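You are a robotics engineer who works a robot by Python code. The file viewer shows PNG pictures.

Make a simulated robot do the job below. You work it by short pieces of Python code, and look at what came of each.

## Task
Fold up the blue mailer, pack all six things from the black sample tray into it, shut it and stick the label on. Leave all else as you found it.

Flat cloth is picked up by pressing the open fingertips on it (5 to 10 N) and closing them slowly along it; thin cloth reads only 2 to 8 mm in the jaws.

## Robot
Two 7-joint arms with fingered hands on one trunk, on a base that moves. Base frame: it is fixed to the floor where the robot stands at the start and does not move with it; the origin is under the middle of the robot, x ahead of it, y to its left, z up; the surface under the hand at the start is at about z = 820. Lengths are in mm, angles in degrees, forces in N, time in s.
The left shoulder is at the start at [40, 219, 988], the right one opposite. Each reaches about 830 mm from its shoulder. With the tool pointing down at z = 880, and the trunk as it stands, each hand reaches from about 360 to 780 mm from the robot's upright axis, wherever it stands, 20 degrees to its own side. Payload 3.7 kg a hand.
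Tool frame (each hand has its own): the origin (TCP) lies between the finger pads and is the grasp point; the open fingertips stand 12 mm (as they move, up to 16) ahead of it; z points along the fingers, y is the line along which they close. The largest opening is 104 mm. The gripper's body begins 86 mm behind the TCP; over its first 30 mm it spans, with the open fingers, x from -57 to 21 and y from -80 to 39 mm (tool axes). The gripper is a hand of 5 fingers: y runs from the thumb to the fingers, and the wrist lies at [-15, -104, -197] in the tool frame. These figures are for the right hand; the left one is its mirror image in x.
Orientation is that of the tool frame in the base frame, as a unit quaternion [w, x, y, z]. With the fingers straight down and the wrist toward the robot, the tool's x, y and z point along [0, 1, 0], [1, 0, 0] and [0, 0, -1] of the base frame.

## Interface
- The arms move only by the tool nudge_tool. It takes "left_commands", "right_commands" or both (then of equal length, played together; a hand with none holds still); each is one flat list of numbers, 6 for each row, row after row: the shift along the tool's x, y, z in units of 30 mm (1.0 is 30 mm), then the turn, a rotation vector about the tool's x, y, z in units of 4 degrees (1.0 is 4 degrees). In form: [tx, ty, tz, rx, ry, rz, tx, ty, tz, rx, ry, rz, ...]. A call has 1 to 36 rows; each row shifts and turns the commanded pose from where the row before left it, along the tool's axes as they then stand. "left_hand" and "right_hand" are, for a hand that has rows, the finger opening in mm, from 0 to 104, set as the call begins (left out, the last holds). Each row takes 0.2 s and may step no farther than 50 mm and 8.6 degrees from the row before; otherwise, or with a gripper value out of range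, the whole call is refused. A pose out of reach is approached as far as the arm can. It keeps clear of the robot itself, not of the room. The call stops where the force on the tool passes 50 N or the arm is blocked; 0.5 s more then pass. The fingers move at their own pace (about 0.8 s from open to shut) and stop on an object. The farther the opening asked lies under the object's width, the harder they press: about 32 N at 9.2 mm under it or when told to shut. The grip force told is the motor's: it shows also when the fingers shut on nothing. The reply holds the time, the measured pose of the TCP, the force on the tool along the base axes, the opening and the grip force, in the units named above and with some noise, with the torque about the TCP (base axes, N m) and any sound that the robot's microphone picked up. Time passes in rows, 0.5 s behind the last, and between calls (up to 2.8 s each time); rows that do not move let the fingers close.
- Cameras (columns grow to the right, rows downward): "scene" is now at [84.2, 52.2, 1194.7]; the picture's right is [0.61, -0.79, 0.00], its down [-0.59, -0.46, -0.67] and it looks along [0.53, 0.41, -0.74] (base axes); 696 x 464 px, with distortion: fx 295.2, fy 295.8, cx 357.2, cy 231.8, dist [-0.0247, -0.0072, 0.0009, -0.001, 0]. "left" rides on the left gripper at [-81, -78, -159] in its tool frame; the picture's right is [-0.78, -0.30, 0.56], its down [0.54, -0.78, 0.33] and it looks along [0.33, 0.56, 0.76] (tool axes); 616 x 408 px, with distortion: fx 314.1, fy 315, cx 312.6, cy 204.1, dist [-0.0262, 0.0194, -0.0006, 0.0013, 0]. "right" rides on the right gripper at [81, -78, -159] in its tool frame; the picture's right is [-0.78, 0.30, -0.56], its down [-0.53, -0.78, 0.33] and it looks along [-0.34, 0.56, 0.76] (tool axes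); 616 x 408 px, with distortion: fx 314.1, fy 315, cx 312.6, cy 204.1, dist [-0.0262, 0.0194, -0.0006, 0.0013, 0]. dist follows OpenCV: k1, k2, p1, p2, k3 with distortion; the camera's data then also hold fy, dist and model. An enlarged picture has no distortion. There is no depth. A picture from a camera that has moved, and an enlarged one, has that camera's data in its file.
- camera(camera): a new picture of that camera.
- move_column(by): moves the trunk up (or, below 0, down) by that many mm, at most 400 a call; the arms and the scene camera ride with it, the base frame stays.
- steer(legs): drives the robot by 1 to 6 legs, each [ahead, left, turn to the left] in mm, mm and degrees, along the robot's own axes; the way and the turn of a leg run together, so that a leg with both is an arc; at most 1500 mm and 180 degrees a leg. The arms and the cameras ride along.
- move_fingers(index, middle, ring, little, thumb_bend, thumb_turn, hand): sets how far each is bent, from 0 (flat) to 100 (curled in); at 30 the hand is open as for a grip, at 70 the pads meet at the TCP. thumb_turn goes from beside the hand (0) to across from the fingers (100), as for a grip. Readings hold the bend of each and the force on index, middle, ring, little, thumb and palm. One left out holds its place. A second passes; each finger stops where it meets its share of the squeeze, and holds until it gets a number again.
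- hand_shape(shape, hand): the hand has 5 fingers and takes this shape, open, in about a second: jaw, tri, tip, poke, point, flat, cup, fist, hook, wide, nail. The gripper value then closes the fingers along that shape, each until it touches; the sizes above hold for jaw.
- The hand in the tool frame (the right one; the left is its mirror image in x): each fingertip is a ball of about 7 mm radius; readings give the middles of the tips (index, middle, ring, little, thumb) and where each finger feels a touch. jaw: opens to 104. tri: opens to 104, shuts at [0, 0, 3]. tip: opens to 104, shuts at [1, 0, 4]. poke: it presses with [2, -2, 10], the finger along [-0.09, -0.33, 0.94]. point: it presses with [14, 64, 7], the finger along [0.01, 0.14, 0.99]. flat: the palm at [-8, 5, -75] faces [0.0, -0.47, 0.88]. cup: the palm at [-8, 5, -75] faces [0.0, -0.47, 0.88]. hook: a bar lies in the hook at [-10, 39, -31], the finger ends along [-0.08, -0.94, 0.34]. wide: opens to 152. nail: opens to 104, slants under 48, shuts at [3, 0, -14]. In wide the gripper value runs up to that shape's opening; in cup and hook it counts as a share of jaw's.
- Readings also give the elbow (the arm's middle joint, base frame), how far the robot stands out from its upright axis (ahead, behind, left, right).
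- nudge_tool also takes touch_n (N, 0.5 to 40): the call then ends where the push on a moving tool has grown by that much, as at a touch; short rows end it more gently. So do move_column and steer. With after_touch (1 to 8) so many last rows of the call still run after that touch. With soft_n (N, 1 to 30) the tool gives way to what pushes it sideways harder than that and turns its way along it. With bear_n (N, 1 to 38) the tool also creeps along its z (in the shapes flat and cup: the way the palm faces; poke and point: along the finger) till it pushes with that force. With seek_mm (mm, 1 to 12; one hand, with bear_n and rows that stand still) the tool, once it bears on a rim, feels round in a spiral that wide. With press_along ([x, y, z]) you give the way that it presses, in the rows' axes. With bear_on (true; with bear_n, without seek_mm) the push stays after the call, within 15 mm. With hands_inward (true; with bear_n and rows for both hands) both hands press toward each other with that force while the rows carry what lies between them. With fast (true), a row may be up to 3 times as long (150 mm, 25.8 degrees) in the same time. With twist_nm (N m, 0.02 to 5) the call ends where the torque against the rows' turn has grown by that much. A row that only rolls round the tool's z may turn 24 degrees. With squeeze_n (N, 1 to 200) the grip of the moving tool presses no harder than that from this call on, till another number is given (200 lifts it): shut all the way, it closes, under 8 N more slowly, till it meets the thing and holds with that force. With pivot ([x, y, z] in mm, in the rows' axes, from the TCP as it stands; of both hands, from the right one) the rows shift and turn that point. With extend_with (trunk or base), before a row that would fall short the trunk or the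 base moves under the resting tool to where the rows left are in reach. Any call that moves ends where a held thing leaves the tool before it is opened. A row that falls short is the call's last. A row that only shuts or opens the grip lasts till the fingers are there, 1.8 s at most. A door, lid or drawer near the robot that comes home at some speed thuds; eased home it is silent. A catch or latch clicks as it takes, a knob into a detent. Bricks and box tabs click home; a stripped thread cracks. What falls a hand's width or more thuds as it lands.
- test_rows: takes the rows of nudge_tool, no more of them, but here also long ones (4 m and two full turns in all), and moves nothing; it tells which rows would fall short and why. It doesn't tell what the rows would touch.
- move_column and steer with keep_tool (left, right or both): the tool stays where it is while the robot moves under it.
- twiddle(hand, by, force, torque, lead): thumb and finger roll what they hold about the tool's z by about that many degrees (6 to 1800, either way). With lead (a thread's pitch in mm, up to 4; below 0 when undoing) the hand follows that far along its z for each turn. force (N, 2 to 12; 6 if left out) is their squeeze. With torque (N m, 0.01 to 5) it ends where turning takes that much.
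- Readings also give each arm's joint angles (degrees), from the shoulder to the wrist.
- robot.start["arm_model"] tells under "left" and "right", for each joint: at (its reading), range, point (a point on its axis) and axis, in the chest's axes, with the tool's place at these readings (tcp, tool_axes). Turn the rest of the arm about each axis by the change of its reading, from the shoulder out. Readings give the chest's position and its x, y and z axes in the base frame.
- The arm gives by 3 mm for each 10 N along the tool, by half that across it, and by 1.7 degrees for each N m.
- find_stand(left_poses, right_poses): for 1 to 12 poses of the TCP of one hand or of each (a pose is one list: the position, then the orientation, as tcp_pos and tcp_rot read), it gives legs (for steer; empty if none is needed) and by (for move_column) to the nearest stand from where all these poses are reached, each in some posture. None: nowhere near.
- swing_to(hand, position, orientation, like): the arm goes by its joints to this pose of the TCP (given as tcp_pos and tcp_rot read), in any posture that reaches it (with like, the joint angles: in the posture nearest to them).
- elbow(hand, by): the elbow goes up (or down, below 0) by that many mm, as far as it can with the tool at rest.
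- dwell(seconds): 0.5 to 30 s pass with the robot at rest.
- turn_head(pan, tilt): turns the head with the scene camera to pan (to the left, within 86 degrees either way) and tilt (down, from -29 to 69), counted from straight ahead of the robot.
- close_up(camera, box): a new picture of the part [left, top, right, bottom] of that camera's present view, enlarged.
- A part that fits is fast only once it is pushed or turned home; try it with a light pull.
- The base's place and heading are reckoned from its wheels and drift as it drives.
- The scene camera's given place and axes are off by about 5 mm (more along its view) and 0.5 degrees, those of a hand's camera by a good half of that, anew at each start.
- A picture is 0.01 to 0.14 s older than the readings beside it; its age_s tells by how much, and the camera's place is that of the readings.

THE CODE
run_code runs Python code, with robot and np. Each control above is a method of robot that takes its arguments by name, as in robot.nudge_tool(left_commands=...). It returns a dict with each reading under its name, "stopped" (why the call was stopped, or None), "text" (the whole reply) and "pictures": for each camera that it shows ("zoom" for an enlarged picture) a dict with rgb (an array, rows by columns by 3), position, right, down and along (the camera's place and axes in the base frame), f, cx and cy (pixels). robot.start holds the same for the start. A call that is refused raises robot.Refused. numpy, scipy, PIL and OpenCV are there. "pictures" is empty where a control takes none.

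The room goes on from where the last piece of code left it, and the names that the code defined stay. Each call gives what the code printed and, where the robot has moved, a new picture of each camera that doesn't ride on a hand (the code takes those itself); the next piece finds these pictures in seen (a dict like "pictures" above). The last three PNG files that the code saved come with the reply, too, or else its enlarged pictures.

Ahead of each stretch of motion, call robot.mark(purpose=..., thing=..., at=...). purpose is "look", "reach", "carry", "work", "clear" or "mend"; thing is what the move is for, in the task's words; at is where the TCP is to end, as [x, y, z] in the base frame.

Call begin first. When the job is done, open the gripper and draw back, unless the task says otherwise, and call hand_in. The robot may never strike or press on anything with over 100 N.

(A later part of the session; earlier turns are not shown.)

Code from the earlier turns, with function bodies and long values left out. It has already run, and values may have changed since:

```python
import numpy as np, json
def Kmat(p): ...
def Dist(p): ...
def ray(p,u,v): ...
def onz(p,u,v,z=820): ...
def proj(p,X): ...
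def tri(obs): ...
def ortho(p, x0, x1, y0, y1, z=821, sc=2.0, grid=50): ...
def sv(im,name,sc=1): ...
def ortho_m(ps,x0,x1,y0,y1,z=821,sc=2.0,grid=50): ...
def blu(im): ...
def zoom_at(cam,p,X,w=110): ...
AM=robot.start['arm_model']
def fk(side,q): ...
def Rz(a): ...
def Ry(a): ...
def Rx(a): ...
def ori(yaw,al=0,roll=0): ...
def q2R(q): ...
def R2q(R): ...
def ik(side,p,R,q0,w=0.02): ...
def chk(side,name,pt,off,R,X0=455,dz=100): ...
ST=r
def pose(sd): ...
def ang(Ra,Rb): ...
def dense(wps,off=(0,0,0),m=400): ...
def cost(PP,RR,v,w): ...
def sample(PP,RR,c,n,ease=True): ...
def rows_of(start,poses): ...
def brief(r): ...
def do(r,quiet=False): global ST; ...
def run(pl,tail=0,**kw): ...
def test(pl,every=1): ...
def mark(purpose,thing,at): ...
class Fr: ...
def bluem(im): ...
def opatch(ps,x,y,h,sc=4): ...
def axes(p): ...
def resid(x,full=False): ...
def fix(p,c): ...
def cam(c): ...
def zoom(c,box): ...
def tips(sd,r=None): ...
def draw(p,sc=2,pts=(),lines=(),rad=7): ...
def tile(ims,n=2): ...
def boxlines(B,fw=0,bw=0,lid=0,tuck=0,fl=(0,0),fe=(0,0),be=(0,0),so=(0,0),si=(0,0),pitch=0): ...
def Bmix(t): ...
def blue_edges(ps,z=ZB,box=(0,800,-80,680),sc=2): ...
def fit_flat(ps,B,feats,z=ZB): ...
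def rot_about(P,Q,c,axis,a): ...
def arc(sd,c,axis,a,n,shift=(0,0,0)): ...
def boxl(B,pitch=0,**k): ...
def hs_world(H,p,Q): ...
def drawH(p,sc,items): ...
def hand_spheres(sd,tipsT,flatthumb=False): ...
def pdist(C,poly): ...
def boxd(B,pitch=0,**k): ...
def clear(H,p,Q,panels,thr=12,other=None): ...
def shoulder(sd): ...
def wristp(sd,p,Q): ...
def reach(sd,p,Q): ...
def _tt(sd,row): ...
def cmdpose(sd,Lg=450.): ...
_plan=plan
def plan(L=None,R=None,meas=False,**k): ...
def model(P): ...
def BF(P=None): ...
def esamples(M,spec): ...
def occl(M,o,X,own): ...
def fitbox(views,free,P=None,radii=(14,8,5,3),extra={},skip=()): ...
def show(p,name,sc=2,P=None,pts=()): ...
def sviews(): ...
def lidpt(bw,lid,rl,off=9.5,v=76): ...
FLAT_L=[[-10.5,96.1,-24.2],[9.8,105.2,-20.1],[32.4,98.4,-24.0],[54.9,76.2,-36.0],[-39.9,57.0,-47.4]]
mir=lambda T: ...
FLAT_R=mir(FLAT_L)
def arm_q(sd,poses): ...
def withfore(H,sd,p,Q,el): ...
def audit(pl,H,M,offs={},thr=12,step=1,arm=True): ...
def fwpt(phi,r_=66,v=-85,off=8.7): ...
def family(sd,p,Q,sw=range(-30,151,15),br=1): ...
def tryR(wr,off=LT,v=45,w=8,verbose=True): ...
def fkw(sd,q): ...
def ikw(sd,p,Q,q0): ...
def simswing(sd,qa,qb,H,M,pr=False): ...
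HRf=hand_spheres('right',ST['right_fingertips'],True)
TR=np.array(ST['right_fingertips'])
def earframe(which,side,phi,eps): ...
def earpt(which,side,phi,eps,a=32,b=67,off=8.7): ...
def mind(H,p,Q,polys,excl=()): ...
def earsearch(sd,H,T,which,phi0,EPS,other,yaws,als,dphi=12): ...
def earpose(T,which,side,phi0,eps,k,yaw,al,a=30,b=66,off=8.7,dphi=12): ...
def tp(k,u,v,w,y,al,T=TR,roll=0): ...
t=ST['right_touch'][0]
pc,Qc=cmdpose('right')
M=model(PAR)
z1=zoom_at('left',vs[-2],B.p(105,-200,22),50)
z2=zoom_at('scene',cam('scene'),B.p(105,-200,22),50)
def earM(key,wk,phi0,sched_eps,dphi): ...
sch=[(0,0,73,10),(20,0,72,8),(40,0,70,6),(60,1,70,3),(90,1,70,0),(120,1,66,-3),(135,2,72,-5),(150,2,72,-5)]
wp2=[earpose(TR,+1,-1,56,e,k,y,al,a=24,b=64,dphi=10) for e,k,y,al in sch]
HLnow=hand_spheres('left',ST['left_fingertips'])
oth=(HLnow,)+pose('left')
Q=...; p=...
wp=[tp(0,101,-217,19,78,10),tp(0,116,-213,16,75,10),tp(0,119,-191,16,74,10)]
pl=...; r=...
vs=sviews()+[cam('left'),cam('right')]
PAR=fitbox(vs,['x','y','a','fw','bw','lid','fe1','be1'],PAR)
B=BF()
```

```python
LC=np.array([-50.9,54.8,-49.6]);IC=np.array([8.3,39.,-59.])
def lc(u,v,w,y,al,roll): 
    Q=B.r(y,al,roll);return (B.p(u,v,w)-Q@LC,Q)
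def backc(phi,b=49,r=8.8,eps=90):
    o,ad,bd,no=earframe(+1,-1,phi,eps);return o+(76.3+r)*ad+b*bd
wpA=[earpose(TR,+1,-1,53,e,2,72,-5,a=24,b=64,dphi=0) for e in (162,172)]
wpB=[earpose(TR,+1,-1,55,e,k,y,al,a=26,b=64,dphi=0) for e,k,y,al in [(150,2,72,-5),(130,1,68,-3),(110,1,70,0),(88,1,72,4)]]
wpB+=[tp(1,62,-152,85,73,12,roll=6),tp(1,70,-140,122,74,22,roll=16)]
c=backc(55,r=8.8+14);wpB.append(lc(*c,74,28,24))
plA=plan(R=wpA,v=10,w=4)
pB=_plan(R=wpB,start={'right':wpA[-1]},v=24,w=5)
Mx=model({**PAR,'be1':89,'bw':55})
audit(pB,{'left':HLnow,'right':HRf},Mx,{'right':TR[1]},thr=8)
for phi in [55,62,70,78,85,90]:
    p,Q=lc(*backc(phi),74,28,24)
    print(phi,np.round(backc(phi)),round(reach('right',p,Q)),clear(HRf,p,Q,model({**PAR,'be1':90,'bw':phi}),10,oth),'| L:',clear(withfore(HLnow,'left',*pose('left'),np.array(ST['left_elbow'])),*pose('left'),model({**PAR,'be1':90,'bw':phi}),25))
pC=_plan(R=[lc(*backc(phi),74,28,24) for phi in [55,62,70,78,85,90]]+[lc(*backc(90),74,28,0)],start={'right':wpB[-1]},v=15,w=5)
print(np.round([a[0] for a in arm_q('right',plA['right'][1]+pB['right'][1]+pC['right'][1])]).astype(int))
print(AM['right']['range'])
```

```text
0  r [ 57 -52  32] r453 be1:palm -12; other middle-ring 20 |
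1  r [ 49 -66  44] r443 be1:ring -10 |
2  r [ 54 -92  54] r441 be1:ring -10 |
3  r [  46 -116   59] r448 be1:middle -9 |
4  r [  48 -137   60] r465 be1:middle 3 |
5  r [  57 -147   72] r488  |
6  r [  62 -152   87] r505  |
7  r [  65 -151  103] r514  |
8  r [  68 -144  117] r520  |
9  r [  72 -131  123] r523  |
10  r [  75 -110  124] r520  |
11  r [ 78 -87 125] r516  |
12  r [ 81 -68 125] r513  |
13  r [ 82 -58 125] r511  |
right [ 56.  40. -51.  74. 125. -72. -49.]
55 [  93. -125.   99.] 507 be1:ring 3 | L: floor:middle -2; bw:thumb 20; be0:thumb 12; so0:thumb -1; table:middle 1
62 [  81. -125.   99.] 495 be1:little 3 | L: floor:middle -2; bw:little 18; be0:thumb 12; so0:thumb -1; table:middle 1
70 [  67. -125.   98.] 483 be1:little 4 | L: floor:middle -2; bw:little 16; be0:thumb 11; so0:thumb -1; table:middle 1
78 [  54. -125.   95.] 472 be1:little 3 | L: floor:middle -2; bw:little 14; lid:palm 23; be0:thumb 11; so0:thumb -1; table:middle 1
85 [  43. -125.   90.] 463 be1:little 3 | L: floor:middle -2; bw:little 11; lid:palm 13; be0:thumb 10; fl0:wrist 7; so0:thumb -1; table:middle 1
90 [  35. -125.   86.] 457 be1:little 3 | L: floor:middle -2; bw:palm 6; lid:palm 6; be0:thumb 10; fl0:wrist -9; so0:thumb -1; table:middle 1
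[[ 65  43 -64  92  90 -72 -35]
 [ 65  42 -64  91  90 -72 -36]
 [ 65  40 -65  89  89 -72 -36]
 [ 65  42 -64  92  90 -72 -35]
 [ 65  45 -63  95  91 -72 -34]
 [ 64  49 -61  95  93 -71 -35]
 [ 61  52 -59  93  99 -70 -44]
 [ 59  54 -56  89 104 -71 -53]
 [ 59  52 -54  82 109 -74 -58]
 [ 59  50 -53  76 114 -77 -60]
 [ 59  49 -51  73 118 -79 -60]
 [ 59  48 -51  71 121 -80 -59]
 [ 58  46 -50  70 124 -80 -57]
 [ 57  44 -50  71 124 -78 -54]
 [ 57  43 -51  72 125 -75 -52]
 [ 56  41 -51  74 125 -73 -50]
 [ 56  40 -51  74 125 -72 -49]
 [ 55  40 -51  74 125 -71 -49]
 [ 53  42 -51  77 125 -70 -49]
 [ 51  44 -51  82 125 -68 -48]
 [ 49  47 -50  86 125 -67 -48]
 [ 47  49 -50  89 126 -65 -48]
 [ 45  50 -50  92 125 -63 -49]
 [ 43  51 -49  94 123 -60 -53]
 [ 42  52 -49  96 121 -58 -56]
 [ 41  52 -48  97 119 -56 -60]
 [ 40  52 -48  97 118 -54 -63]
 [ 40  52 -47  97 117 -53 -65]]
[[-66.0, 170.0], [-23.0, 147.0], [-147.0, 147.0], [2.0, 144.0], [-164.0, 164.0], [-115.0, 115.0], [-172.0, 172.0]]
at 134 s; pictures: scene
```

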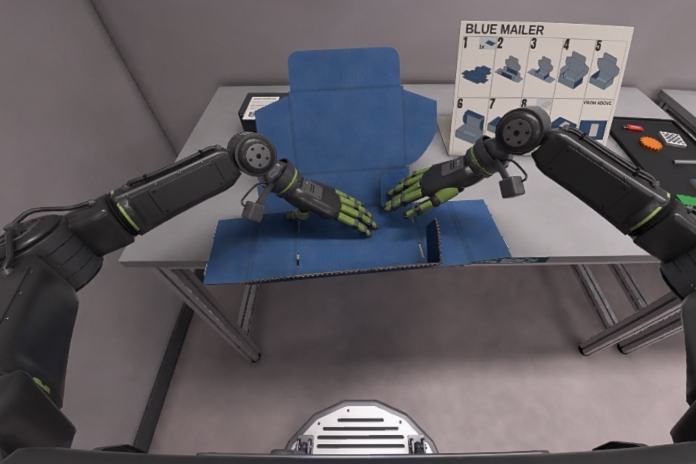

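```python
mark('work','back-right ear of the mailer',wpA[-1][0])
r=run(plan(R=wpA,v=10,w=4),tail=1)
print(r['right_wrist_force'])
mark('reach','top edge of the back-right ear',wpB[-1][0])
r=run(plan(R=wpB,v=24,w=5))
vs=sviews()+[cam('left'),cam('right')]
PAR.update(be1=89,bw=54)
PAR=fitbox(vs,['x','y','a','fw','bw','lid','fe1','be1'],PAR);B=BF()
show(vs[-2],'b.png',1.5);show(vs[-1],'c.png',1.5)
```

```text
t 135.4 stopped: None
  l [227.6, 362.8, 809.5] F [0.7, -0.1, 21.0] open 159.6 ff [2.4, 8.8, 0.0, 0.1, 9.8, 0.0] q [68, 36, -75, 89, 96, -64, -46]
  r [264.4, 141.8, 836.1] F [0.1, -0.3, 1.3] open 0.1 ff [0.1, 0.0, 0.5, 0.0, 0.0, 0.0] q [65, 41, -64, 89, 90, -72, -37]
  # right joints allow a turn about the tool's z of: [210.0, -130.0]
[0.1, -0.3, 1.3]
t 138.7 stopped: None
  l [227.6, 362.6, 809.6] F [0.1, 1.4, 21.0] open 159.7 ff [2.4, 9.1, 0.0, 0.1, 9.4, 0.0] q [68, 36, -75, 89, 96, -65, -46]
  r [258.9, 163.2, 889.4] F [-0.3, -0.2, 0.4] open 0.1 ff [0.0, 0.0, 0.1, 0.0, 0.0, 0.0] q [56, 40, -52, 74, 125, -71, -48]
  # right joints allow a turn about the tool's z of: [210.0, -60.0]
{'x': 216.4, 'y': 285.6, 'a': 9.6, 'fw': 61.9, 'bw': 55.4, 'lid': -4.6, 'fe1': 86.0, 'be1': 88.4} n 657 med 0.57
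at 139 s; pictures: scene, b.png, c.png
```

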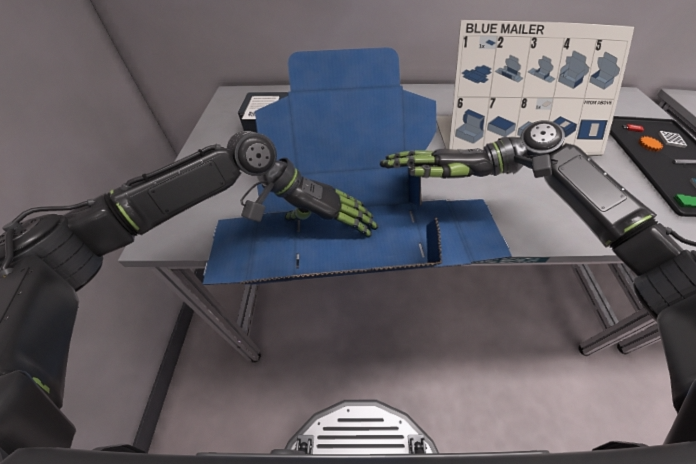

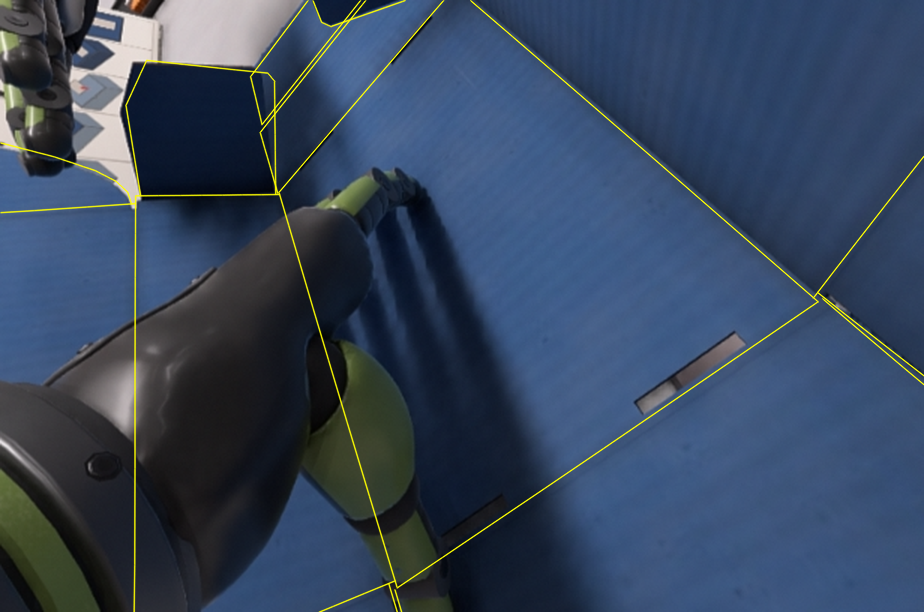

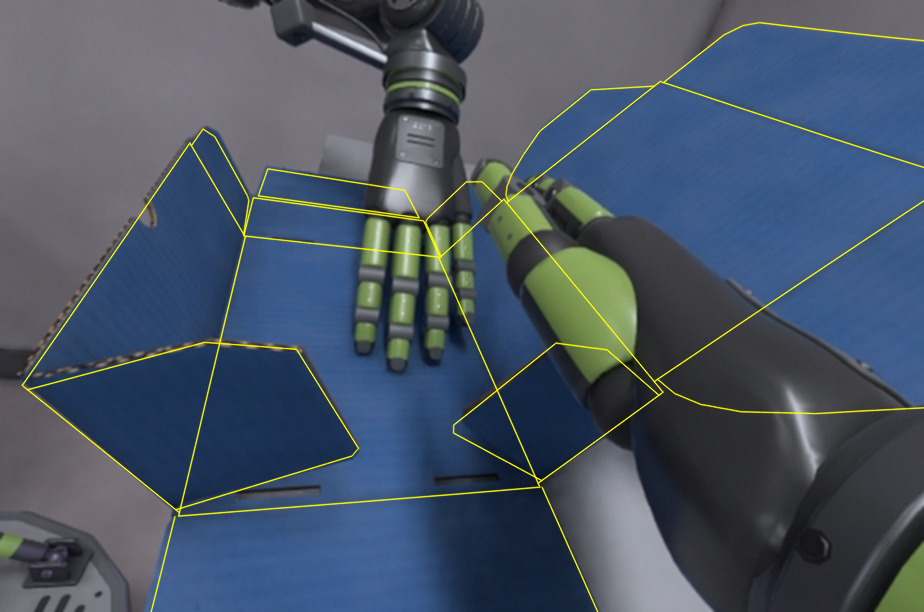

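```python
wpC=[lc(*backc(phi,b=48,r=8),74,28,24) for phi in [56,63,70,77,83]]
mark('work','back wall of the mailer',wpC[-1][0])
r=run(plan(R=wpC,v=10,w=5),tail=2)
print(r['right_touch'],r['right_moment'])
vs=sviews()+[cam('left'),cam('right')]
PAR.update(bw=82,lid=0)
PAR=fitbox(vs,['x','y','a','fw','bw','lid','fe1','be1'],PAR,radii=(20,12,6,3));B=BF()
show(vs[-2],'b.png',1.5);show(vs[-1],'c.png',1.5)
```

```text
t 141.1 stopped: None
  l [227.5, 362.6, 809.6] F [1.3, 0.6, 20.3] open 159.6 ff [2.4, 8.9, 0.0, 0.1, 9.6, 0.0] q [68, 36, -75, 89, 96, -64, -46]
  r [206.3, 152.8, 869.4] F [-0.1, 0.3, 1.8] open 0.1 ff [0.1, 0.1, 0.0, 1.2, 0.0, 0.1] q [48, 49, -51, 88, 126, -65, -48]
  # right joints allow a turn about the tool's z of: [230.0, -120.0]
[None, None, None, [-56.8, 53.5, -53.0], None] [0.0, -0.13, 0.0]
{'x': 216.8, 'y': 286.2, 'a': 9.6, 'fw': 62.2, 'bw': 67.7, 'lid': -0.3, 'fe1': 85.1, 'be1': 81.1} n 632 med 0.65
at 141 s; pictures: scene, b.png, c.png
```

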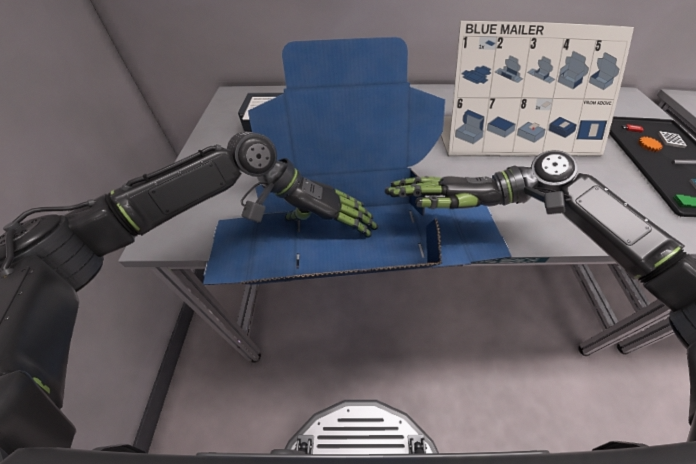

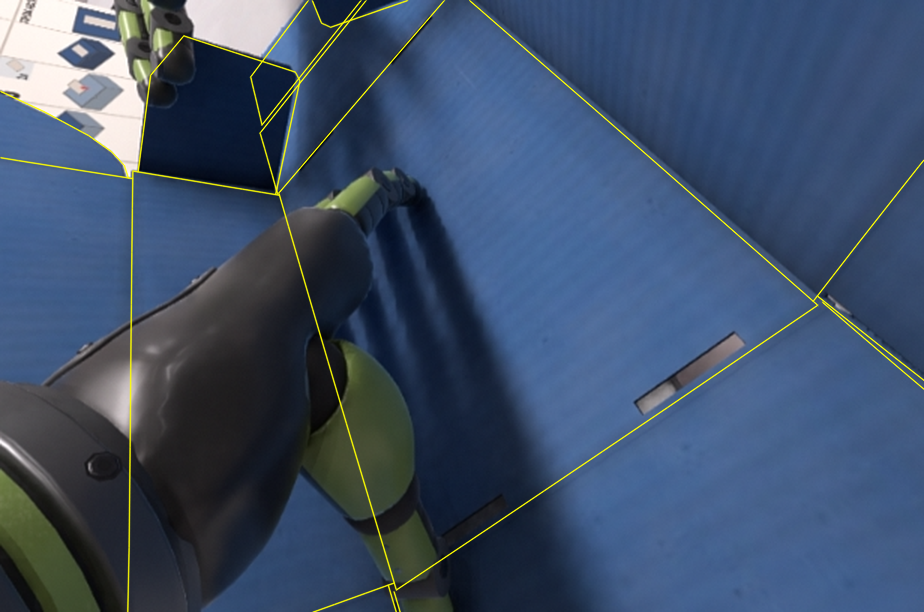

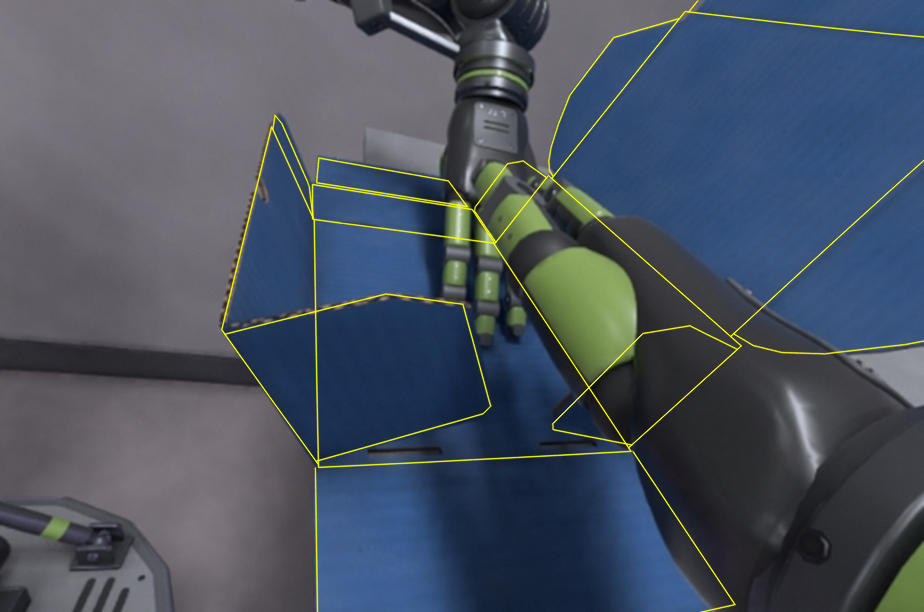

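```python
p,Q=pose('right')
tc=B.inv(p+Q@np.array(ST['right_touch'][3]));print('touch',np.round(tc,1),'LC',np.round(B.inv(p+Q@LC),1))
print([np.round(B.inv(p+Q@np.array(t)),1).tolist() for t in ST['right_fingertips']],ST['right_bend'])
M=model(PAR);print(np.round([B.inv(x) for x in M['be1']],1))
o,ad,bd,no=earframe(1,-1,PAR['bw'],PAR['be1']);print('a,b,n',(tc-o)@ad,(tc-o)@bd,(tc-o)@no)
z1=zoom_at('left',vs[-2],B.p(50,-130,80),70);z2=zoom_at('scene',cam('scene'),B.p(50,-130,80),70);z3=zoom_at('right',vs[-1],B.p(40,-130,50),90)
show(z1,'a.png',1.5);show(z2,'b.png',1.5);show(z3,'c.png',1.5)
```

```text
touch [  51.2 -130.9   92.8] LC [  45.9 -126.5   92.9]
[[2.4, -63.9, 115.4], [24.1, -59.3, 101.5], [43.4, -74.2, 97.4], [55.7, -104.0, 90.6], [-33.9, -100.9, 128.3]] [0.0, 1.0, 0.0, 0.0, 70.0, 0.0]
[[  85.1 -124.5    3.5]
 [  16.6 -136.1   31.6]
 [  14.3 -136.7   36.4]
 [  35.9 -136.7   89.1]
 [  62.7 -133.    92.1]
 [ 114.2 -124.5   74.3]]
a,b,n 72.21939923782888 65.35257304355386 -4.237308148582386
at 141 s; pictures: a.png, b.png, c.png
```

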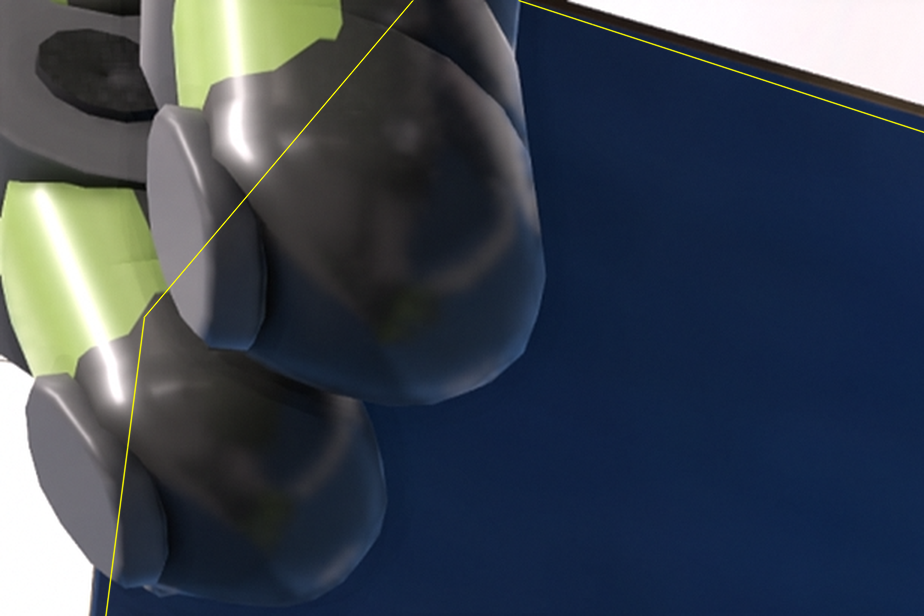

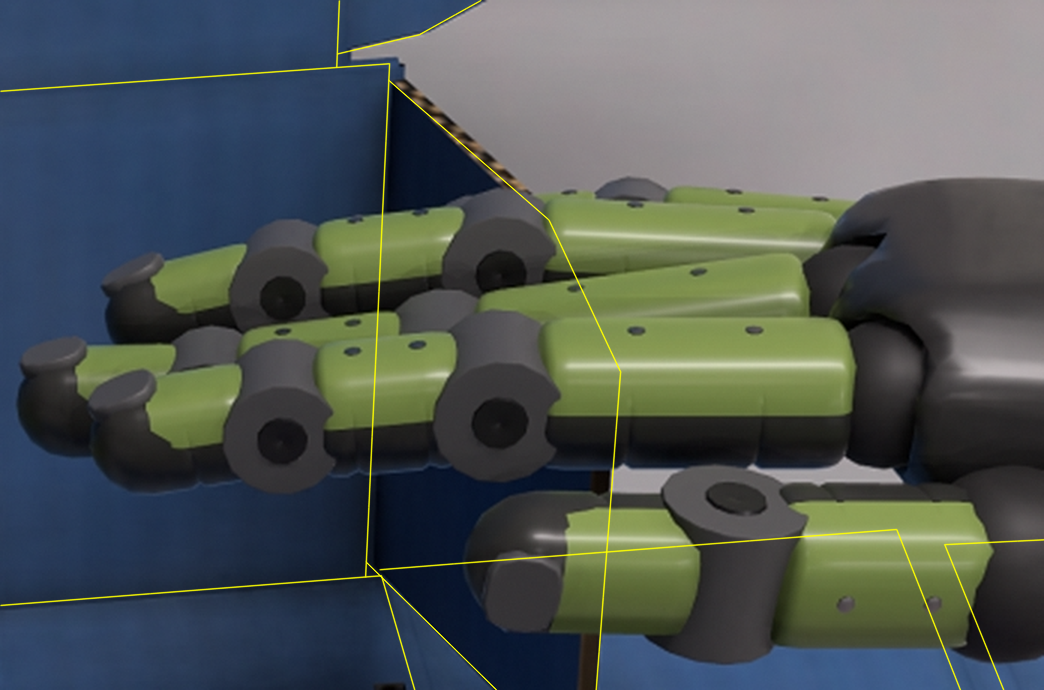

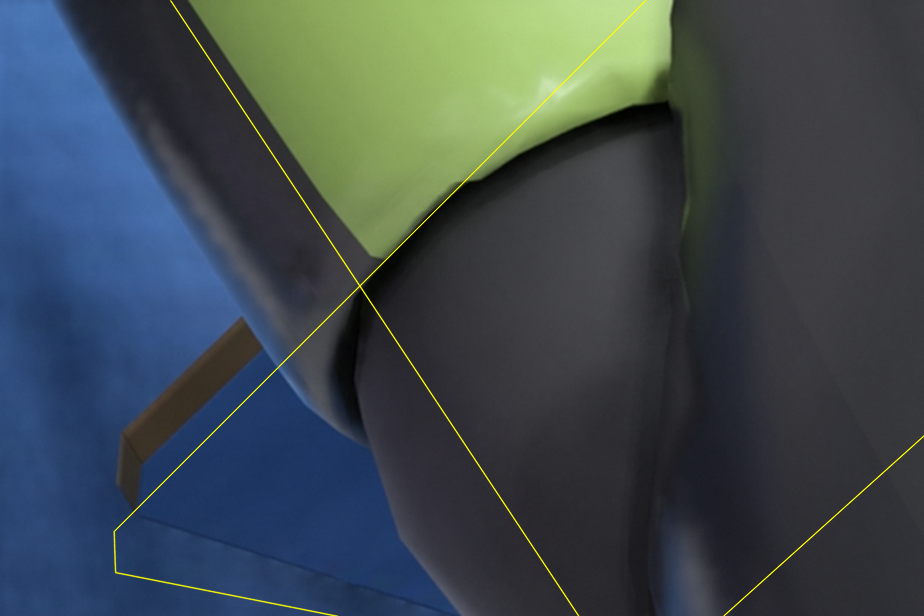

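```python
TC=np.array([-56.8,53.5,-53.])
def tcp_(X,y,al,roll,T=None):
    Q=B.r(y,al,roll);return (B.p(*X)-Q@(TC if T is None else T),Q)
def rotb(X,d,which=1):
    c=np.array([which*84.2,0,1.2]);return c+Ry(-which*d)@(np.array(X)-c)
pc,Qc=cmdpose('right');tc0=B.inv(pc+Qc@TC);print(tc0,rotb(tc0,16),rotb(tc0,22.3))
wpC=[tcp_(rotb(tc0,d)+[0,0,-1.0],74,28,24) for d in [5,10,16]]
mark('work','back wall of the mailer',wpC[-1][0])
r=run(plan(R=wpC,v=8,w=5),tail=2)
p,Q=pose('right');print(r['right_touch'],r['right_moment'],[np.round(B.inv(p+Q@np.array(t)),1) for t in r['right_touch'] if t])
vs=sviews()+[cam('left'),cam('right')]
PAR.update(bw=82,lid=0,be1=86)
PAR=fitbox(vs,['x','y','a','fw','bw','lid','fe1','be1'],PAR,radii=(20,12,6,3));B=BF()
show(vs[-2],'b.png',1.5);show(vs[-1],'c.png',1.5)
```

```text
[  52.15830469 -129.77938882   90.34385104] [  28.82817023 -129.77938882   78.05868126] [  20.72852874 -129.77938882   71.51833867]
t 143.0 stopped: None
  l [227.4, 362.7, 809.6] F [2.6, -0.2, 21.2] open 159.3 ff [2.3, 8.9, 0.1, 0.0, 9.4, 0.0] q [68, 36, -75, 89, 96, -64, -46]
  r [183.4, 148.9, 855.4] F [-1.6, -0.3, 2.8] open 0.1 ff [0.0, 0.1, 0.0, 2.8, 0.1, 0.1] q [44, 52, -50, 93, 127, -62, -50]
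  # right joints allow a turn about the tool's z of: [230.0, -130.0]
[None, None, None, [-55.7, 52.7, -52.7], None] [0.04, -0.3, -0.02] [array([  26.5, -131.2,   78.9])]
{'x': 216.3, 'y': 286.1, 'a': 9.6, 'fw': 64.4, 'bw': 84.5, 'lid': -5.0, 'fe1': 84.6, 'be1': 81.5} n 564 med 0.52
at 143 s; pictures: scene, b.png, c.png
```

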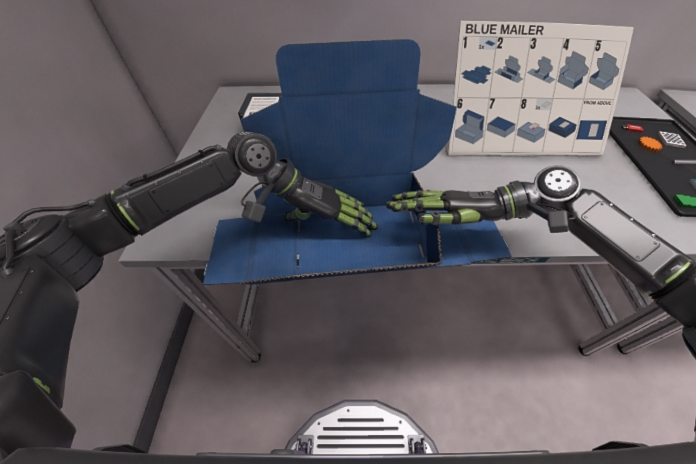

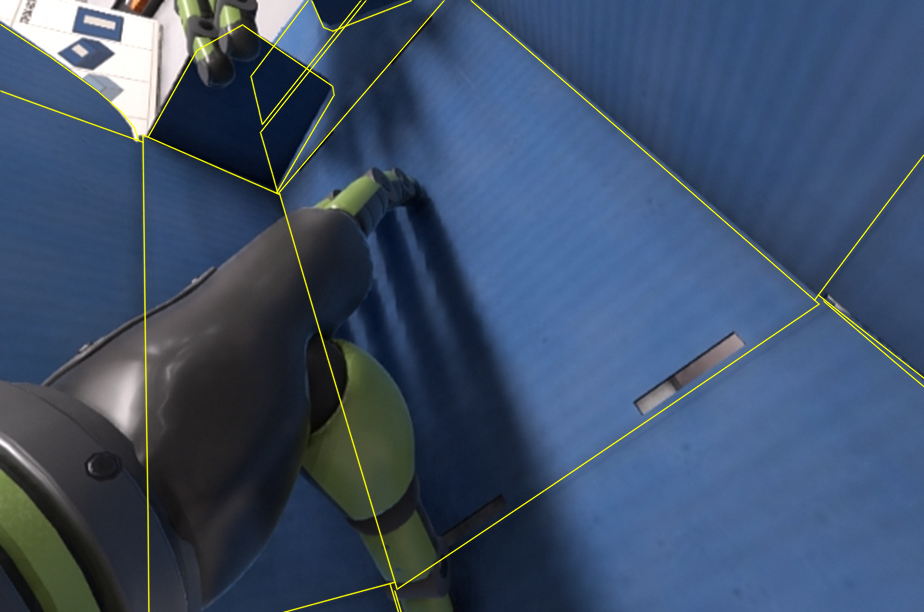

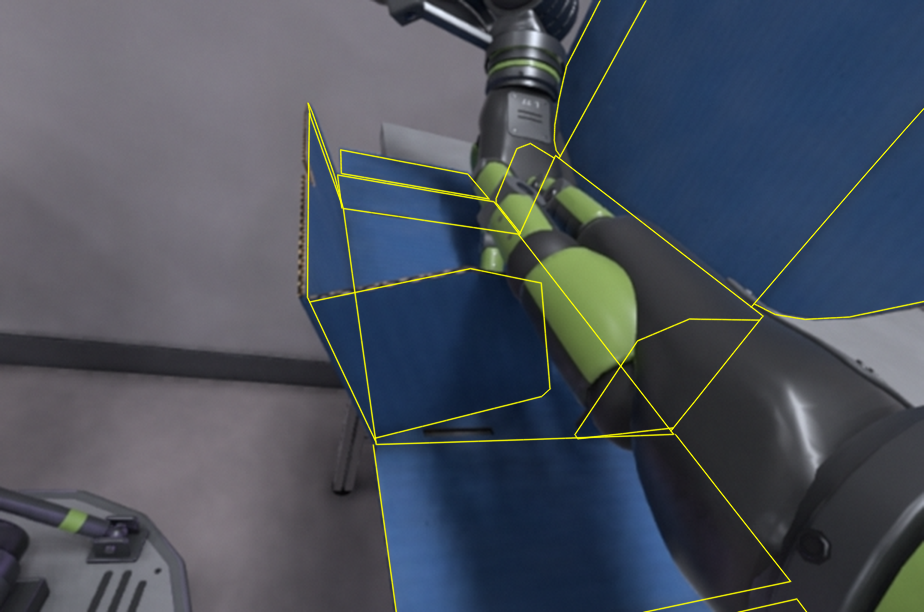

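```python
p,Q=pose('right')
z2=zoom_at('scene',cam('scene'),p+Q@np.array([0,30,-70.]),110)
dv=np.array([0,.88,.475]);nv=np.array([0,-.475,.88])
ls=[];pts=[]
for n_ in range(-110,-40,10): ls.append([p+Q@(np.array([18,0,0])+dv*d+nv*n_) for d in (-100,90)])
for d in range(-100,91,20): ls.append([p+Q@(np.array([18,0,0])+dv*d+nv*n_) for n_ in (-110,-50)])
im=draw(z2,2,[p+Q@np.array(t) for t in ST['right_fingertips']],ls)
sv(im,'a.png') if isinstance(im,np.ndarray) else im.save('a.png')
print([(round(t[0],1),round(np.array(t)@dv,1),round(np.array(t)@nv,1)) for t in ST['right_fingertips']])
print(Q.T@(np.array(z2['position'])-p))
```

```text
[(12.2, np.float64(72.9), np.float64(-66.8)), (-10.1, np.float64(82.9), np.float64(-61.3)), (-33.7, np.float64(74.3), np.float64(-67.2)), (-55.0, np.float64(48.7), np.float64(-67.9)), (40.0, np.float64(27.4), np.float64(-68.6))]
[ 493.93678144  196.24592704 -210.22456686]
at 143 s; pictures: a.png
```

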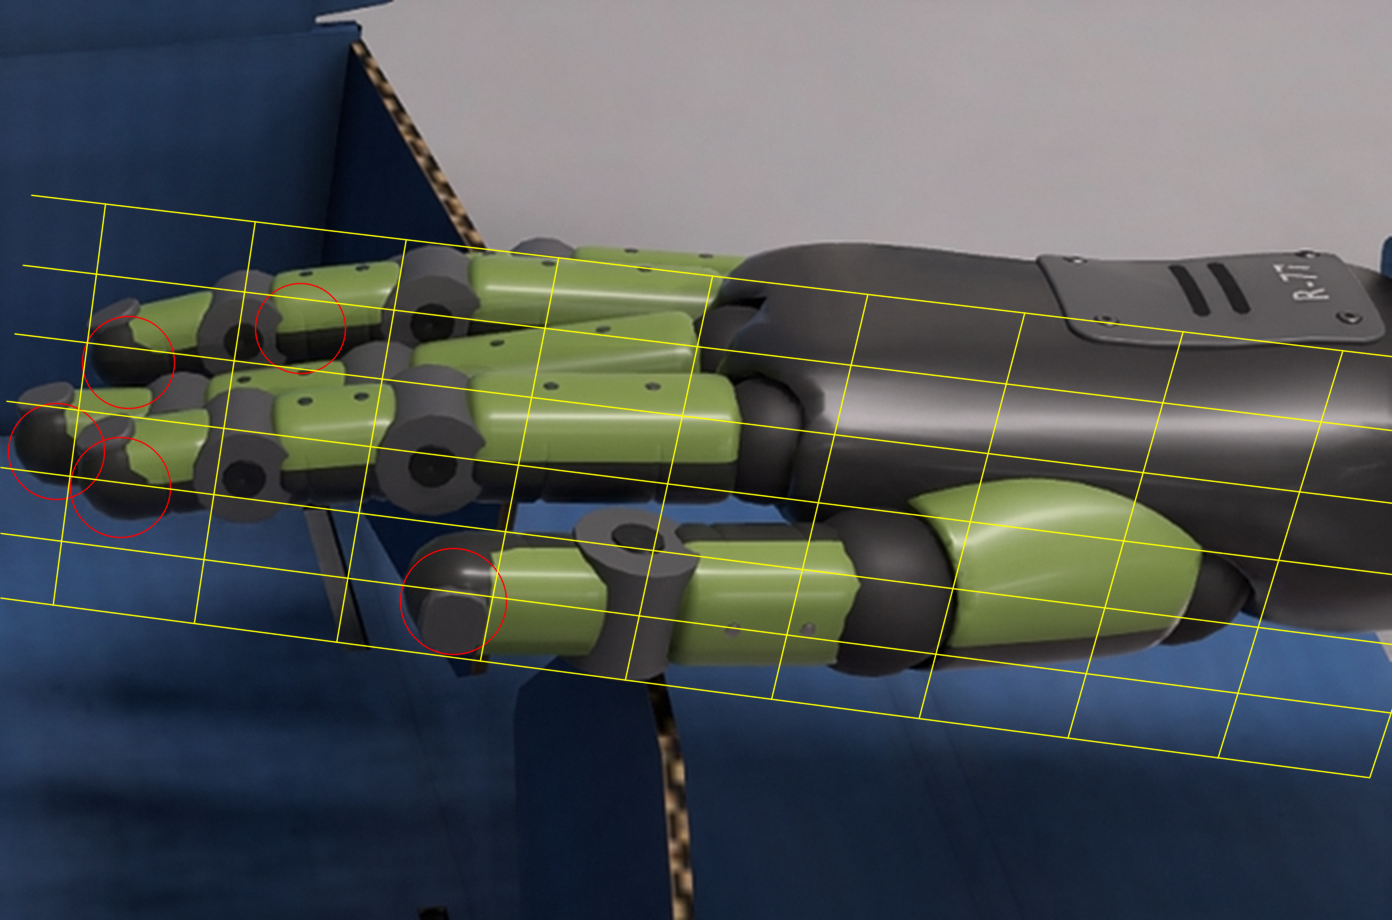

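```python
def hand_spheres(sd,tipsT,flatthumb=False):
    m=np.array([1,1,1.]) if sd=='right' else np.array([-1,1,1.])
    T=np.array(tipsT,float)*m;out=[]
    def cap(n,a,b,ra,rb,k=6):
        for t in np.linspace(0,1,k): out.append((n,(np.array(a,float)*(1-t)+np.array(b,float)*t)*m,ra*(1-t)+rb*t))
    MCP=np.array([[8,29,-82],[-9,31,-80],[-27,29,-82],[-45,23,-88.]]);LEN=[89,97,91,75]
    for i,n in enumerate(['index','middle','ring','little']):
        a,b=MCP[i],T[i];d=np.linalg.norm(b-a);u=(b-a)/d;nn=np.array([0,u[2],-u[1]]);nn/=np.linalg.norm(nn)
        h=np.sqrt(max(0,(LEN[i]**2-d*d)))*0.42
        j1=a+u*d*.51+nn*h;j2=a+u*d*.8+nn*h*.62
        cap(n,a,j1,9.5,8.8,8);cap(n,j1,j2,8.5,7.8,5);cap(n,j2,b,7.8,7.3,4)
        cap('palm',MCP[i]+[0,-8,-5],[-15+(MCP[i][0]+15)*.6,-34,-116],14,21)
    cap('ring0',[-15,-52,-130],[-15,-71,-153],28,33,3);cap('wrist',[-15,-104,-197],[-15,-104,-197],52,52,1)
    cap('cam',[85,-83,-166],[85,-83,-166],21,21,1);cap('camarm',[5,-75,-160],[80,-84,-168],8,8)
    if flatthumb: base=np.array([14,-28,-104.]);mid=np.array([33,5,-79.])
    else: base=np.array([6,-28,-98.]);mid=base+(T[4]-base)*.42+[0,-6,0]
    cap('thumb',base,mid,15,12);cap('thumb',mid,T[4],10,7.5,9)
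    return out
HLf=hand_spheres('left',FLAT_L,True);HRf=hand_spheres('right',FLAT_R,True)
TL=np.array(FLAT_L,float)
# right hand: end of arc
pc,Qc=cmdpose('right');p,Q=pose('right');tcm=B.inv(p+Q@TC);tcc=B.inv(pc+Qc@TC);print(tcm,tcc)
endR=rotb(tcc,6.0)+[0,2,-2.5];print(endR)
wR=[tcp_(rotb(tcc,3),74,28,24),tcp_(endR,74,28,24)]
def fwc(phi,v,a=64,off=9):
    o,ad,bd,no=earframe(-1,1,phi,0);X=o+a*ad+off*no;X[1]=v;return X
def tl(k,X,y,al,roll=0):
    Q=B.r(y,al,roll);return (B.p(*X)-Q@TL[k],Q)
p,Q=pose('left');print([np.round(B.inv(p+Q@t)) for t in TL])
wL=[tl(3,(50,25,70),-90,2),tl(3,(0,45,118),-88,5),tl(3,(-95,48,122),-84,8),tl(3,(-138,45,92),-80,10),tl(3,fwc(62,42,off=20),-78,10)]
pl=plan(L=wL,R=wR,v=32,w=6)
Mx=model({**PAR,'bw':90,'lid':0,'fw':62})
audit(pl,{'left':HLf,'right':HRf},Mx,{'left':TL[3],'right':TC},thr=12)
wL2=[tl(3,fwc(f,42),-78,10) for f in (62,70,80,88)]
p2=_plan(L=wL2,start={'left':wL[-1]},v=12)
for f,(p,Q) in zip((62,70,80,88),wL2): print(f,round(reach('left',p,Q)),clear(HLf,p,Q,model({**PAR,'bw':90,'lid':0,'fw':f}),12,(HRf,)+wR[-1]),'| R',clear(HRf,*wR[-1],model({**PAR,'bw':90,'lid':0,'fw':f}),12))
t=test(plan(L=wL+wL2,v=32));
```

```text
[  28.34410267 -131.01551372   79.06659461] [  29.38402194 -129.99917404   76.90681305]
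[  21.77079278 -127.99917404   68.26225325]
[array([  1., -21.,  10.]), array([ 20., -33.,   6.]), array([ 43., -29.,  11.]), array([ 68., -10.,  24.]), array([-24.,  20.,  34.])]
0  l [64  0 23] r457 floor:middle -4; bw:palm 9; lid:palm 9; fl0:wrist -9; table:middle -1 | r [  29 -130   77] r449 fe1:thumb 9; be1:little -2 |
1  l [58 14 49] r436 fl0:wrist 7 | r [  28 -130   76] r448 fe1:thumb 9; be1:little -2 |
2  l [45 28 78] r409  | r [  27 -130   75] r448 fe1:thumb 8; be1:little -2 |
3  l [ 25  37 103] r384  | r [  26 -130   75] r447 fe1:thumb 7; be1:little -2 |
4  l [ -2  45 118] r352  | r [  26 -130   74] r447 fe1:thumb 7; be1:little -2 |
5  l [-32  49 120] r317  | r [  25 -130   73] r446 fe1:thumb 6; be1:little -2 |
6  l [-63  49 121] r282  | r [  24 -130   72] r446 fe1:thumb 5; be1:little -3 |
7  l [-94  48 122] r247  | r [  23 -129   71] r445 fe1:thumb 4; be1:little -3 |
8  l [-122   47  113] r215 IK15  | r [  23 -129   70] r445 fe1:thumb 3; be1:little -3 |
9  l [-138   45   90] r199 IK26  | r [  22 -129   70] r445 fe1:thumb 2; be1:little -3 |
10  l [-135   42   63] r209 IK20 fw:little 8 | r [  22 -128   69] r445 fe1:thumb 2; be1:little -4 |
11  l [-132   42   48] r217 IK14 fw:little 11 | r [  22 -128   68] r445 fe1:thumb 1; be1:little -4 |
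left [ 47.  66. -75. 142.  62. -41.   1.]
right [ 42.  52. -50.  94. 126. -61. -50.]
62 223 fw:little -0 | R fe1:thumb 1; be1:little -4
70 227 fw:little 0 | R fe1:thumb 6; be1:little -4
80 235 fw:little 0 | R fe1:ring 10; be1:little -4
88 242 fw:little 0 | R be1:little -4
13 rows: left hand would fall short: row 9, 10 (row 9: joint 4 at its end (1 is at the shoulder); short by 20.0 mm and 1.0 degrees; another posture of the arm reaches the last pose; with extend_with the robot looks for a place from which the rows are in reach)
left fingertips at the last pose, as now bent (base frame): [[60.0, 269.0, 875.0], [85.0, 264.0, 876.0], [103.0, 282.0, 877.0], [115.0, 311.0, 886.0], [42.0, 439.0, 838.0]]
at 143 s; pictures: scene
```

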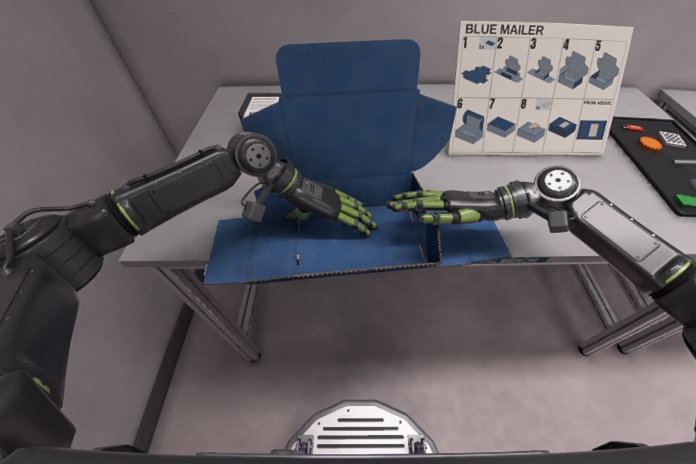

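```python
wR=[tcp_(rotb(tcc,3),74,28,27),tcp_(endR,74,28,30)]
wL=[tl(3,(50,28,66),-90,8),tl(3,(0,50,104),-88,18),tl(3,(-90,56,112),-85,29),tl(3,(-136,56,92),-81,33),tl(3,fwc(62,54,off=20),-79,33)]
pl=plan(L=wL,R=wR,v=32,w=6)
audit(pl,{'left':HLf,'right':HRf},Mx,{'left':TL[3],'right':TC},thr=12)
wL2=[tl(3,fwc(f,54),-79,33) for f in (62,70,80,88)]
for f,(p,Q) in zip((62,70,80,88),wL2): print(f,round(reach('left',p,Q)),clear(HLf,p,Q,model({**PAR,'bw':90,'lid':0,'fw':f}),12,(HRf,)+wR[-1]),'| R',clear(HRf,*wR[-1],model({**PAR,'bw':90,'lid':0,'fw':f}),12))
pp=plan(L=wL+wL2,v=32);print(np.round([a[0] for a in arm_q('left',pp['left'][1])]).astype(int))
t=test(pp);
```

```text
0  l [64  0 21] r458 floor:middle -5; bw:palm 9; lid:palm 9; fl0:wrist -9; table:middle -3 | r [  29 -130   77] r449 fe1:thumb 10; be1:little -2 |
1  l [59 14 43] r441 fl0:wrist 5 | r [  28 -130   76] r449 fe1:thumb 10; be1:little -2 |
2  l [50 28 65] r420  | r [  28 -130   76] r449 fe1:thumb 11; be1:little -2 |
3  l [28 39 89] r392  | r [  27 -130   75] r449 fe1:thumb 11; be1:little -2 |
4  l [  0  50 104] r363  | r [  26 -130   75] r449 fe1:thumb 11; be1:little -2 |
5  l [-30  56 108] r333  | r [  25 -130   74] r450 fe1:thumb 11; be1:little -2 |
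6  l [-60  56 110] r305  | r [  25 -130   73] r450 fe1:thumb 11; be1:little -3 |
7  l [-89  56 112] r280  | r [  24 -130   72] r450 fe1:thumb 11; be1:little -3 |
8  l [-118   56  106] r255  | r [  23 -129   71] r450 fe1:thumb 11; be1:little -3 |
9  l [-136   56   88] r248  | r [  23 -129   70] r450 fe1:thumb 10; be1:little -3 |
10  l [-134   54   62] r263 fw:little 7 | r [  22 -128   69] r451 fe1:thumb 10; be1:little -4 |
11  l [-132   54   48] r273 fw:little 11 | r [  22 -128   68] r451 fe1:thumb 10; be1:little -4 |
left [ 25.  71. -72. 135. 104.  -7. -62.]
right [ 43.  51. -51.  93. 128. -64. -46.]
62 276 fw:little 1; fe0:palm 11 | R fe1:thumb 10; be1:little -4
70 278 fw:little 0 | R fe1:middle 12; be1:little -4
80 283 fw:little 0 | R be1:little -4
88 288 fw:little 0 | R be1:little -4
[[ 67  39 -74  91  97 -64 -46]
 [ 65  44 -72  96 100 -61 -45]
 [ 62  50 -69 102 103 -57 -43]
 [ 59  55 -66 109 106 -52 -44]
 [ 55  62 -65 116 109 -46 -46]
 [ 50  66 -64 123 111 -39 -47]
 [ 45  70 -65 129 111 -32 -49]
 [ 40  74 -66 135 111 -24 -52]
 [ 36  76 -70 139 105 -16 -52]
 [ 31  75 -73 139 103  -9 -55]
 [ 25  71 -72 135 104  -7 -62]
 [ 29  71 -70 133 107 -10 -60]
 [ 30  70 -68 131 109 -12 -60]]
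13 rows: every row is in reach
left fingertips at the last pose, as now bent (base frame): [[58.0, 280.0, 883.0], [82.0, 276.0, 890.0], [100.0, 293.0, 887.0], [112.0, 324.0, 887.0], [53.0, 425.0, 785.0]]
at 143 s; pictures: scene
```

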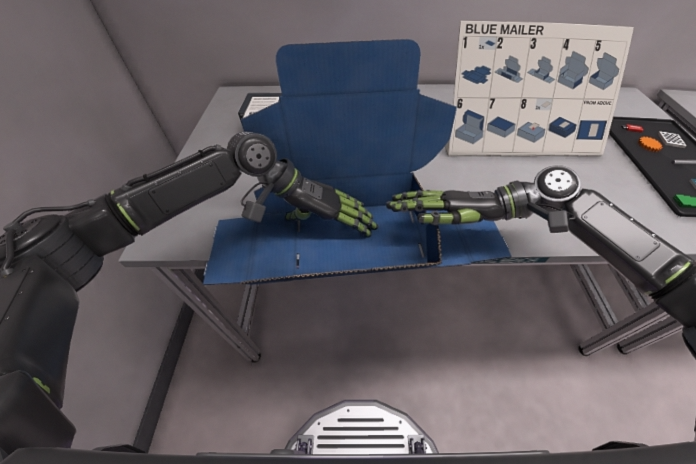

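```python
def touchu(H,Q,k,v,w,phi,T=TL):
    M=model({**PAR,'bw':90,'lid':0,'fw':phi});P_={n:M[n] for n in('fw','fe0')}
    for u in np.arange(-230,-40,1.):
        p=B.p(u,v,w)-Q@T[k];C,Rr=hs_world(H,p,Q)
        D=np.array([pdist(C,poly)-Rr-1.2 for poly in P_.values()]);i=np.unravel_index(np.argmin(D),D.shape)
        if D[i]<=0: return u,H[i[1]][0],np.round(B.inv(C[i[1]])),p
q0=np.array(ST['left_joint angles']);C_=np.array(ST['chest axes']).T;c_=np.array(ST['chest position'])
for y in(-88,-95,-105,-115):
  for al in(-15,0,12):
    Q=B.r(y,al);s=''
    for phi,w in((62,38),(88,46)):
        u,nm,c,p=touchu(HLf,Q,1,0,w,phi);q,e=ik('left',C_.T@(p-c_),C_.T@Q,q0,w=.05)
        s+=f' | {u:.0f} {nm} {c} r{reach("left",p,Q):.0f} q4 {q[3]:.0f} q6 {q[5]:.0f}'
    print(y,al,s)
```

```text
-88 -15  | -172 little [-129.   30.   69.] r248 q4 140 q6 -79 | -139 little [-95.  25.  69.] r278 q4 134 q6 -78
-88 0  | -171 little [-131.   49.   72.] r241 q4 141 q6 -59 | -138 little [-94.  31.  62.] r271 q4 135 q6 -59
-88 12  | -168 little [-131.   68.   70.] r258 q4 138 q6 -39 | -138 little [-94.  33.  56.] r281 q4 133 q6 -41
-95 -15  | -176 little [-130.   25.   69.] r263 q4 137 q6 -77 | -142 little [-95.  20.  69.] r294 q4 130 q6 -77
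-95 0  | -176 little [-130.   44.   72.] r261 q4 137 q6 -58 | -142 little [-95.  25.  62.] r292 q4 131 q6 -59
-95 12  | -176 little [-131.   63.   70.] r277 q4 134 q6 -41 | -142 little [-96.  59.  75.] r305 q4 128 q6 -44
-105 -15  | -180 little [-130.   19.   74.] r286 q4 132 q6 -77 | -145 little [-95.  19.  82.] r318 q4 125 q6 -77
-105 0  | -183 little [-130.   35.   72.] r290 q4 131 q6 -61 | -149 little [-96.  39.  84.] r321 q4 124 q6 -63
-105 12  | -187 little [-131.   59.   73.] r305 q4 128 q6 -49 | -153 little [-96.  64.  84.] r334 q4 121 q6 -53
-115 -15  | -182 little [-130.   10.   74.] r311 q4 126 q6 -78 | -148 little [-96.  10.  82.] r342 q4 120 q6 -79
-115 0  | -189 little [-130.   29.   76.] r319 q4 125 q6 -65 | -154 little [-95.  29.  84.] r351 q4 118 q6 -69
-115 12  | -198 little [-131.   53.   76.] r333 q4 122 q6 -57 | -163 little [-95.  57.  87.] r363 q4 115 q6 -62
at 143 s; pictures: none, as the robot has not moved
```

```python
wL=[tl(1,(5,-10,55),-90,0),tl(1,(-40,2,100),-92,-2),tl(1,(-115,2,106),-96,-4),tl(1,(-172,2,84),-98,-6),tl(1,(-190,2,52),-97,-7),tl(1,(-187,2,36),-96,-7)]
pl=plan(L=wL,R=wR,v=32,w=6)
audit(pl,{'left':HLf,'right':HRf},Mx,{'left':TL[1],'right':TC},thr=10)
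for phi,w in((62,36),(70,38),(80,41),(87,44)): print(phi,touchu(HLf,B.r(-95,-7),1,2,w,phi)[:3])
t=test(pl)
```

```text
0  l [ 16 -25   5] r457 floor:middle -4; bw:palm 10; lid:palm 10; fl0:wrist -8; table:middle -2 | r [  29 -130   77] r449 fe1:thumb 10; be1:little -2 |
1  l [ 11 -17  32] r436 fl0:wrist 7 | r [  28 -130   76] r449 be1:little -2 |
2  l [ 0 -8 62] r412  | r [  28 -130   76] r449 be1:little -2 |
3  l [-19  -2  86] r394  | r [  27 -130   75] r449 be1:little -2 |
4  l [-47   3 101] r369  | r [  26 -130   74] r450 be1:little -2 |
5  l [-83   3 106] r341  | r [  25 -130   73] r450 be1:little -2 |
6  l [-118    2  106] r313  | r [  24 -130   72] r450 be1:little -3 |
7  l [-152    2   96] r284  | r [  24 -129   71] r450 be1:little -3 |
8  l [-180    2   76] r259  | r [  23 -129   70] r450 be1:little -3 |
9  l [-190    2   51] r249  | r [  22 -128   69] r451 fe1:thumb 10; be1:little -4 |
10  l [-187    2   36] r251 fw:little 10 | r [  22 -128   68] r451 fe1:thumb 10; be1:little -4 |
left [ 67.  54. -78. 139.  81. -66.  -8.]
right [ 43.  51. -51.  93. 128. -64. -46.]
62 (np.float64(-176.0), 'little', array([-130.,   38.,   71.]))
70 (np.float64(-166.0), 'little', array([-121.,   41.,   77.]))
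80 (np.float64(-152.0), 'little', array([-107.,   41.,   80.]))
87 (np.float64(-143.0), 'little', array([-96.,  25.,  63.]))
11 rows: every row is in reach
left fingertips at the last pose, as now bent (base frame): [[9.0, 267.0, 860.0], [31.0, 254.0, 857.0], [53.0, 265.0, 861.0], [74.0, 286.0, 877.0], [45.0, 438.0, 873.0]]
right fingertips at the last pose, as now bent (base frame): [[202.0, 221.0, 918.0], [221.0, 229.0, 902.0], [242.0, 218.0, 896.0], [258.0, 191.0, 885.0], [174.0, 179.0, 934.0]]
at 143 s; pictures: scene
```

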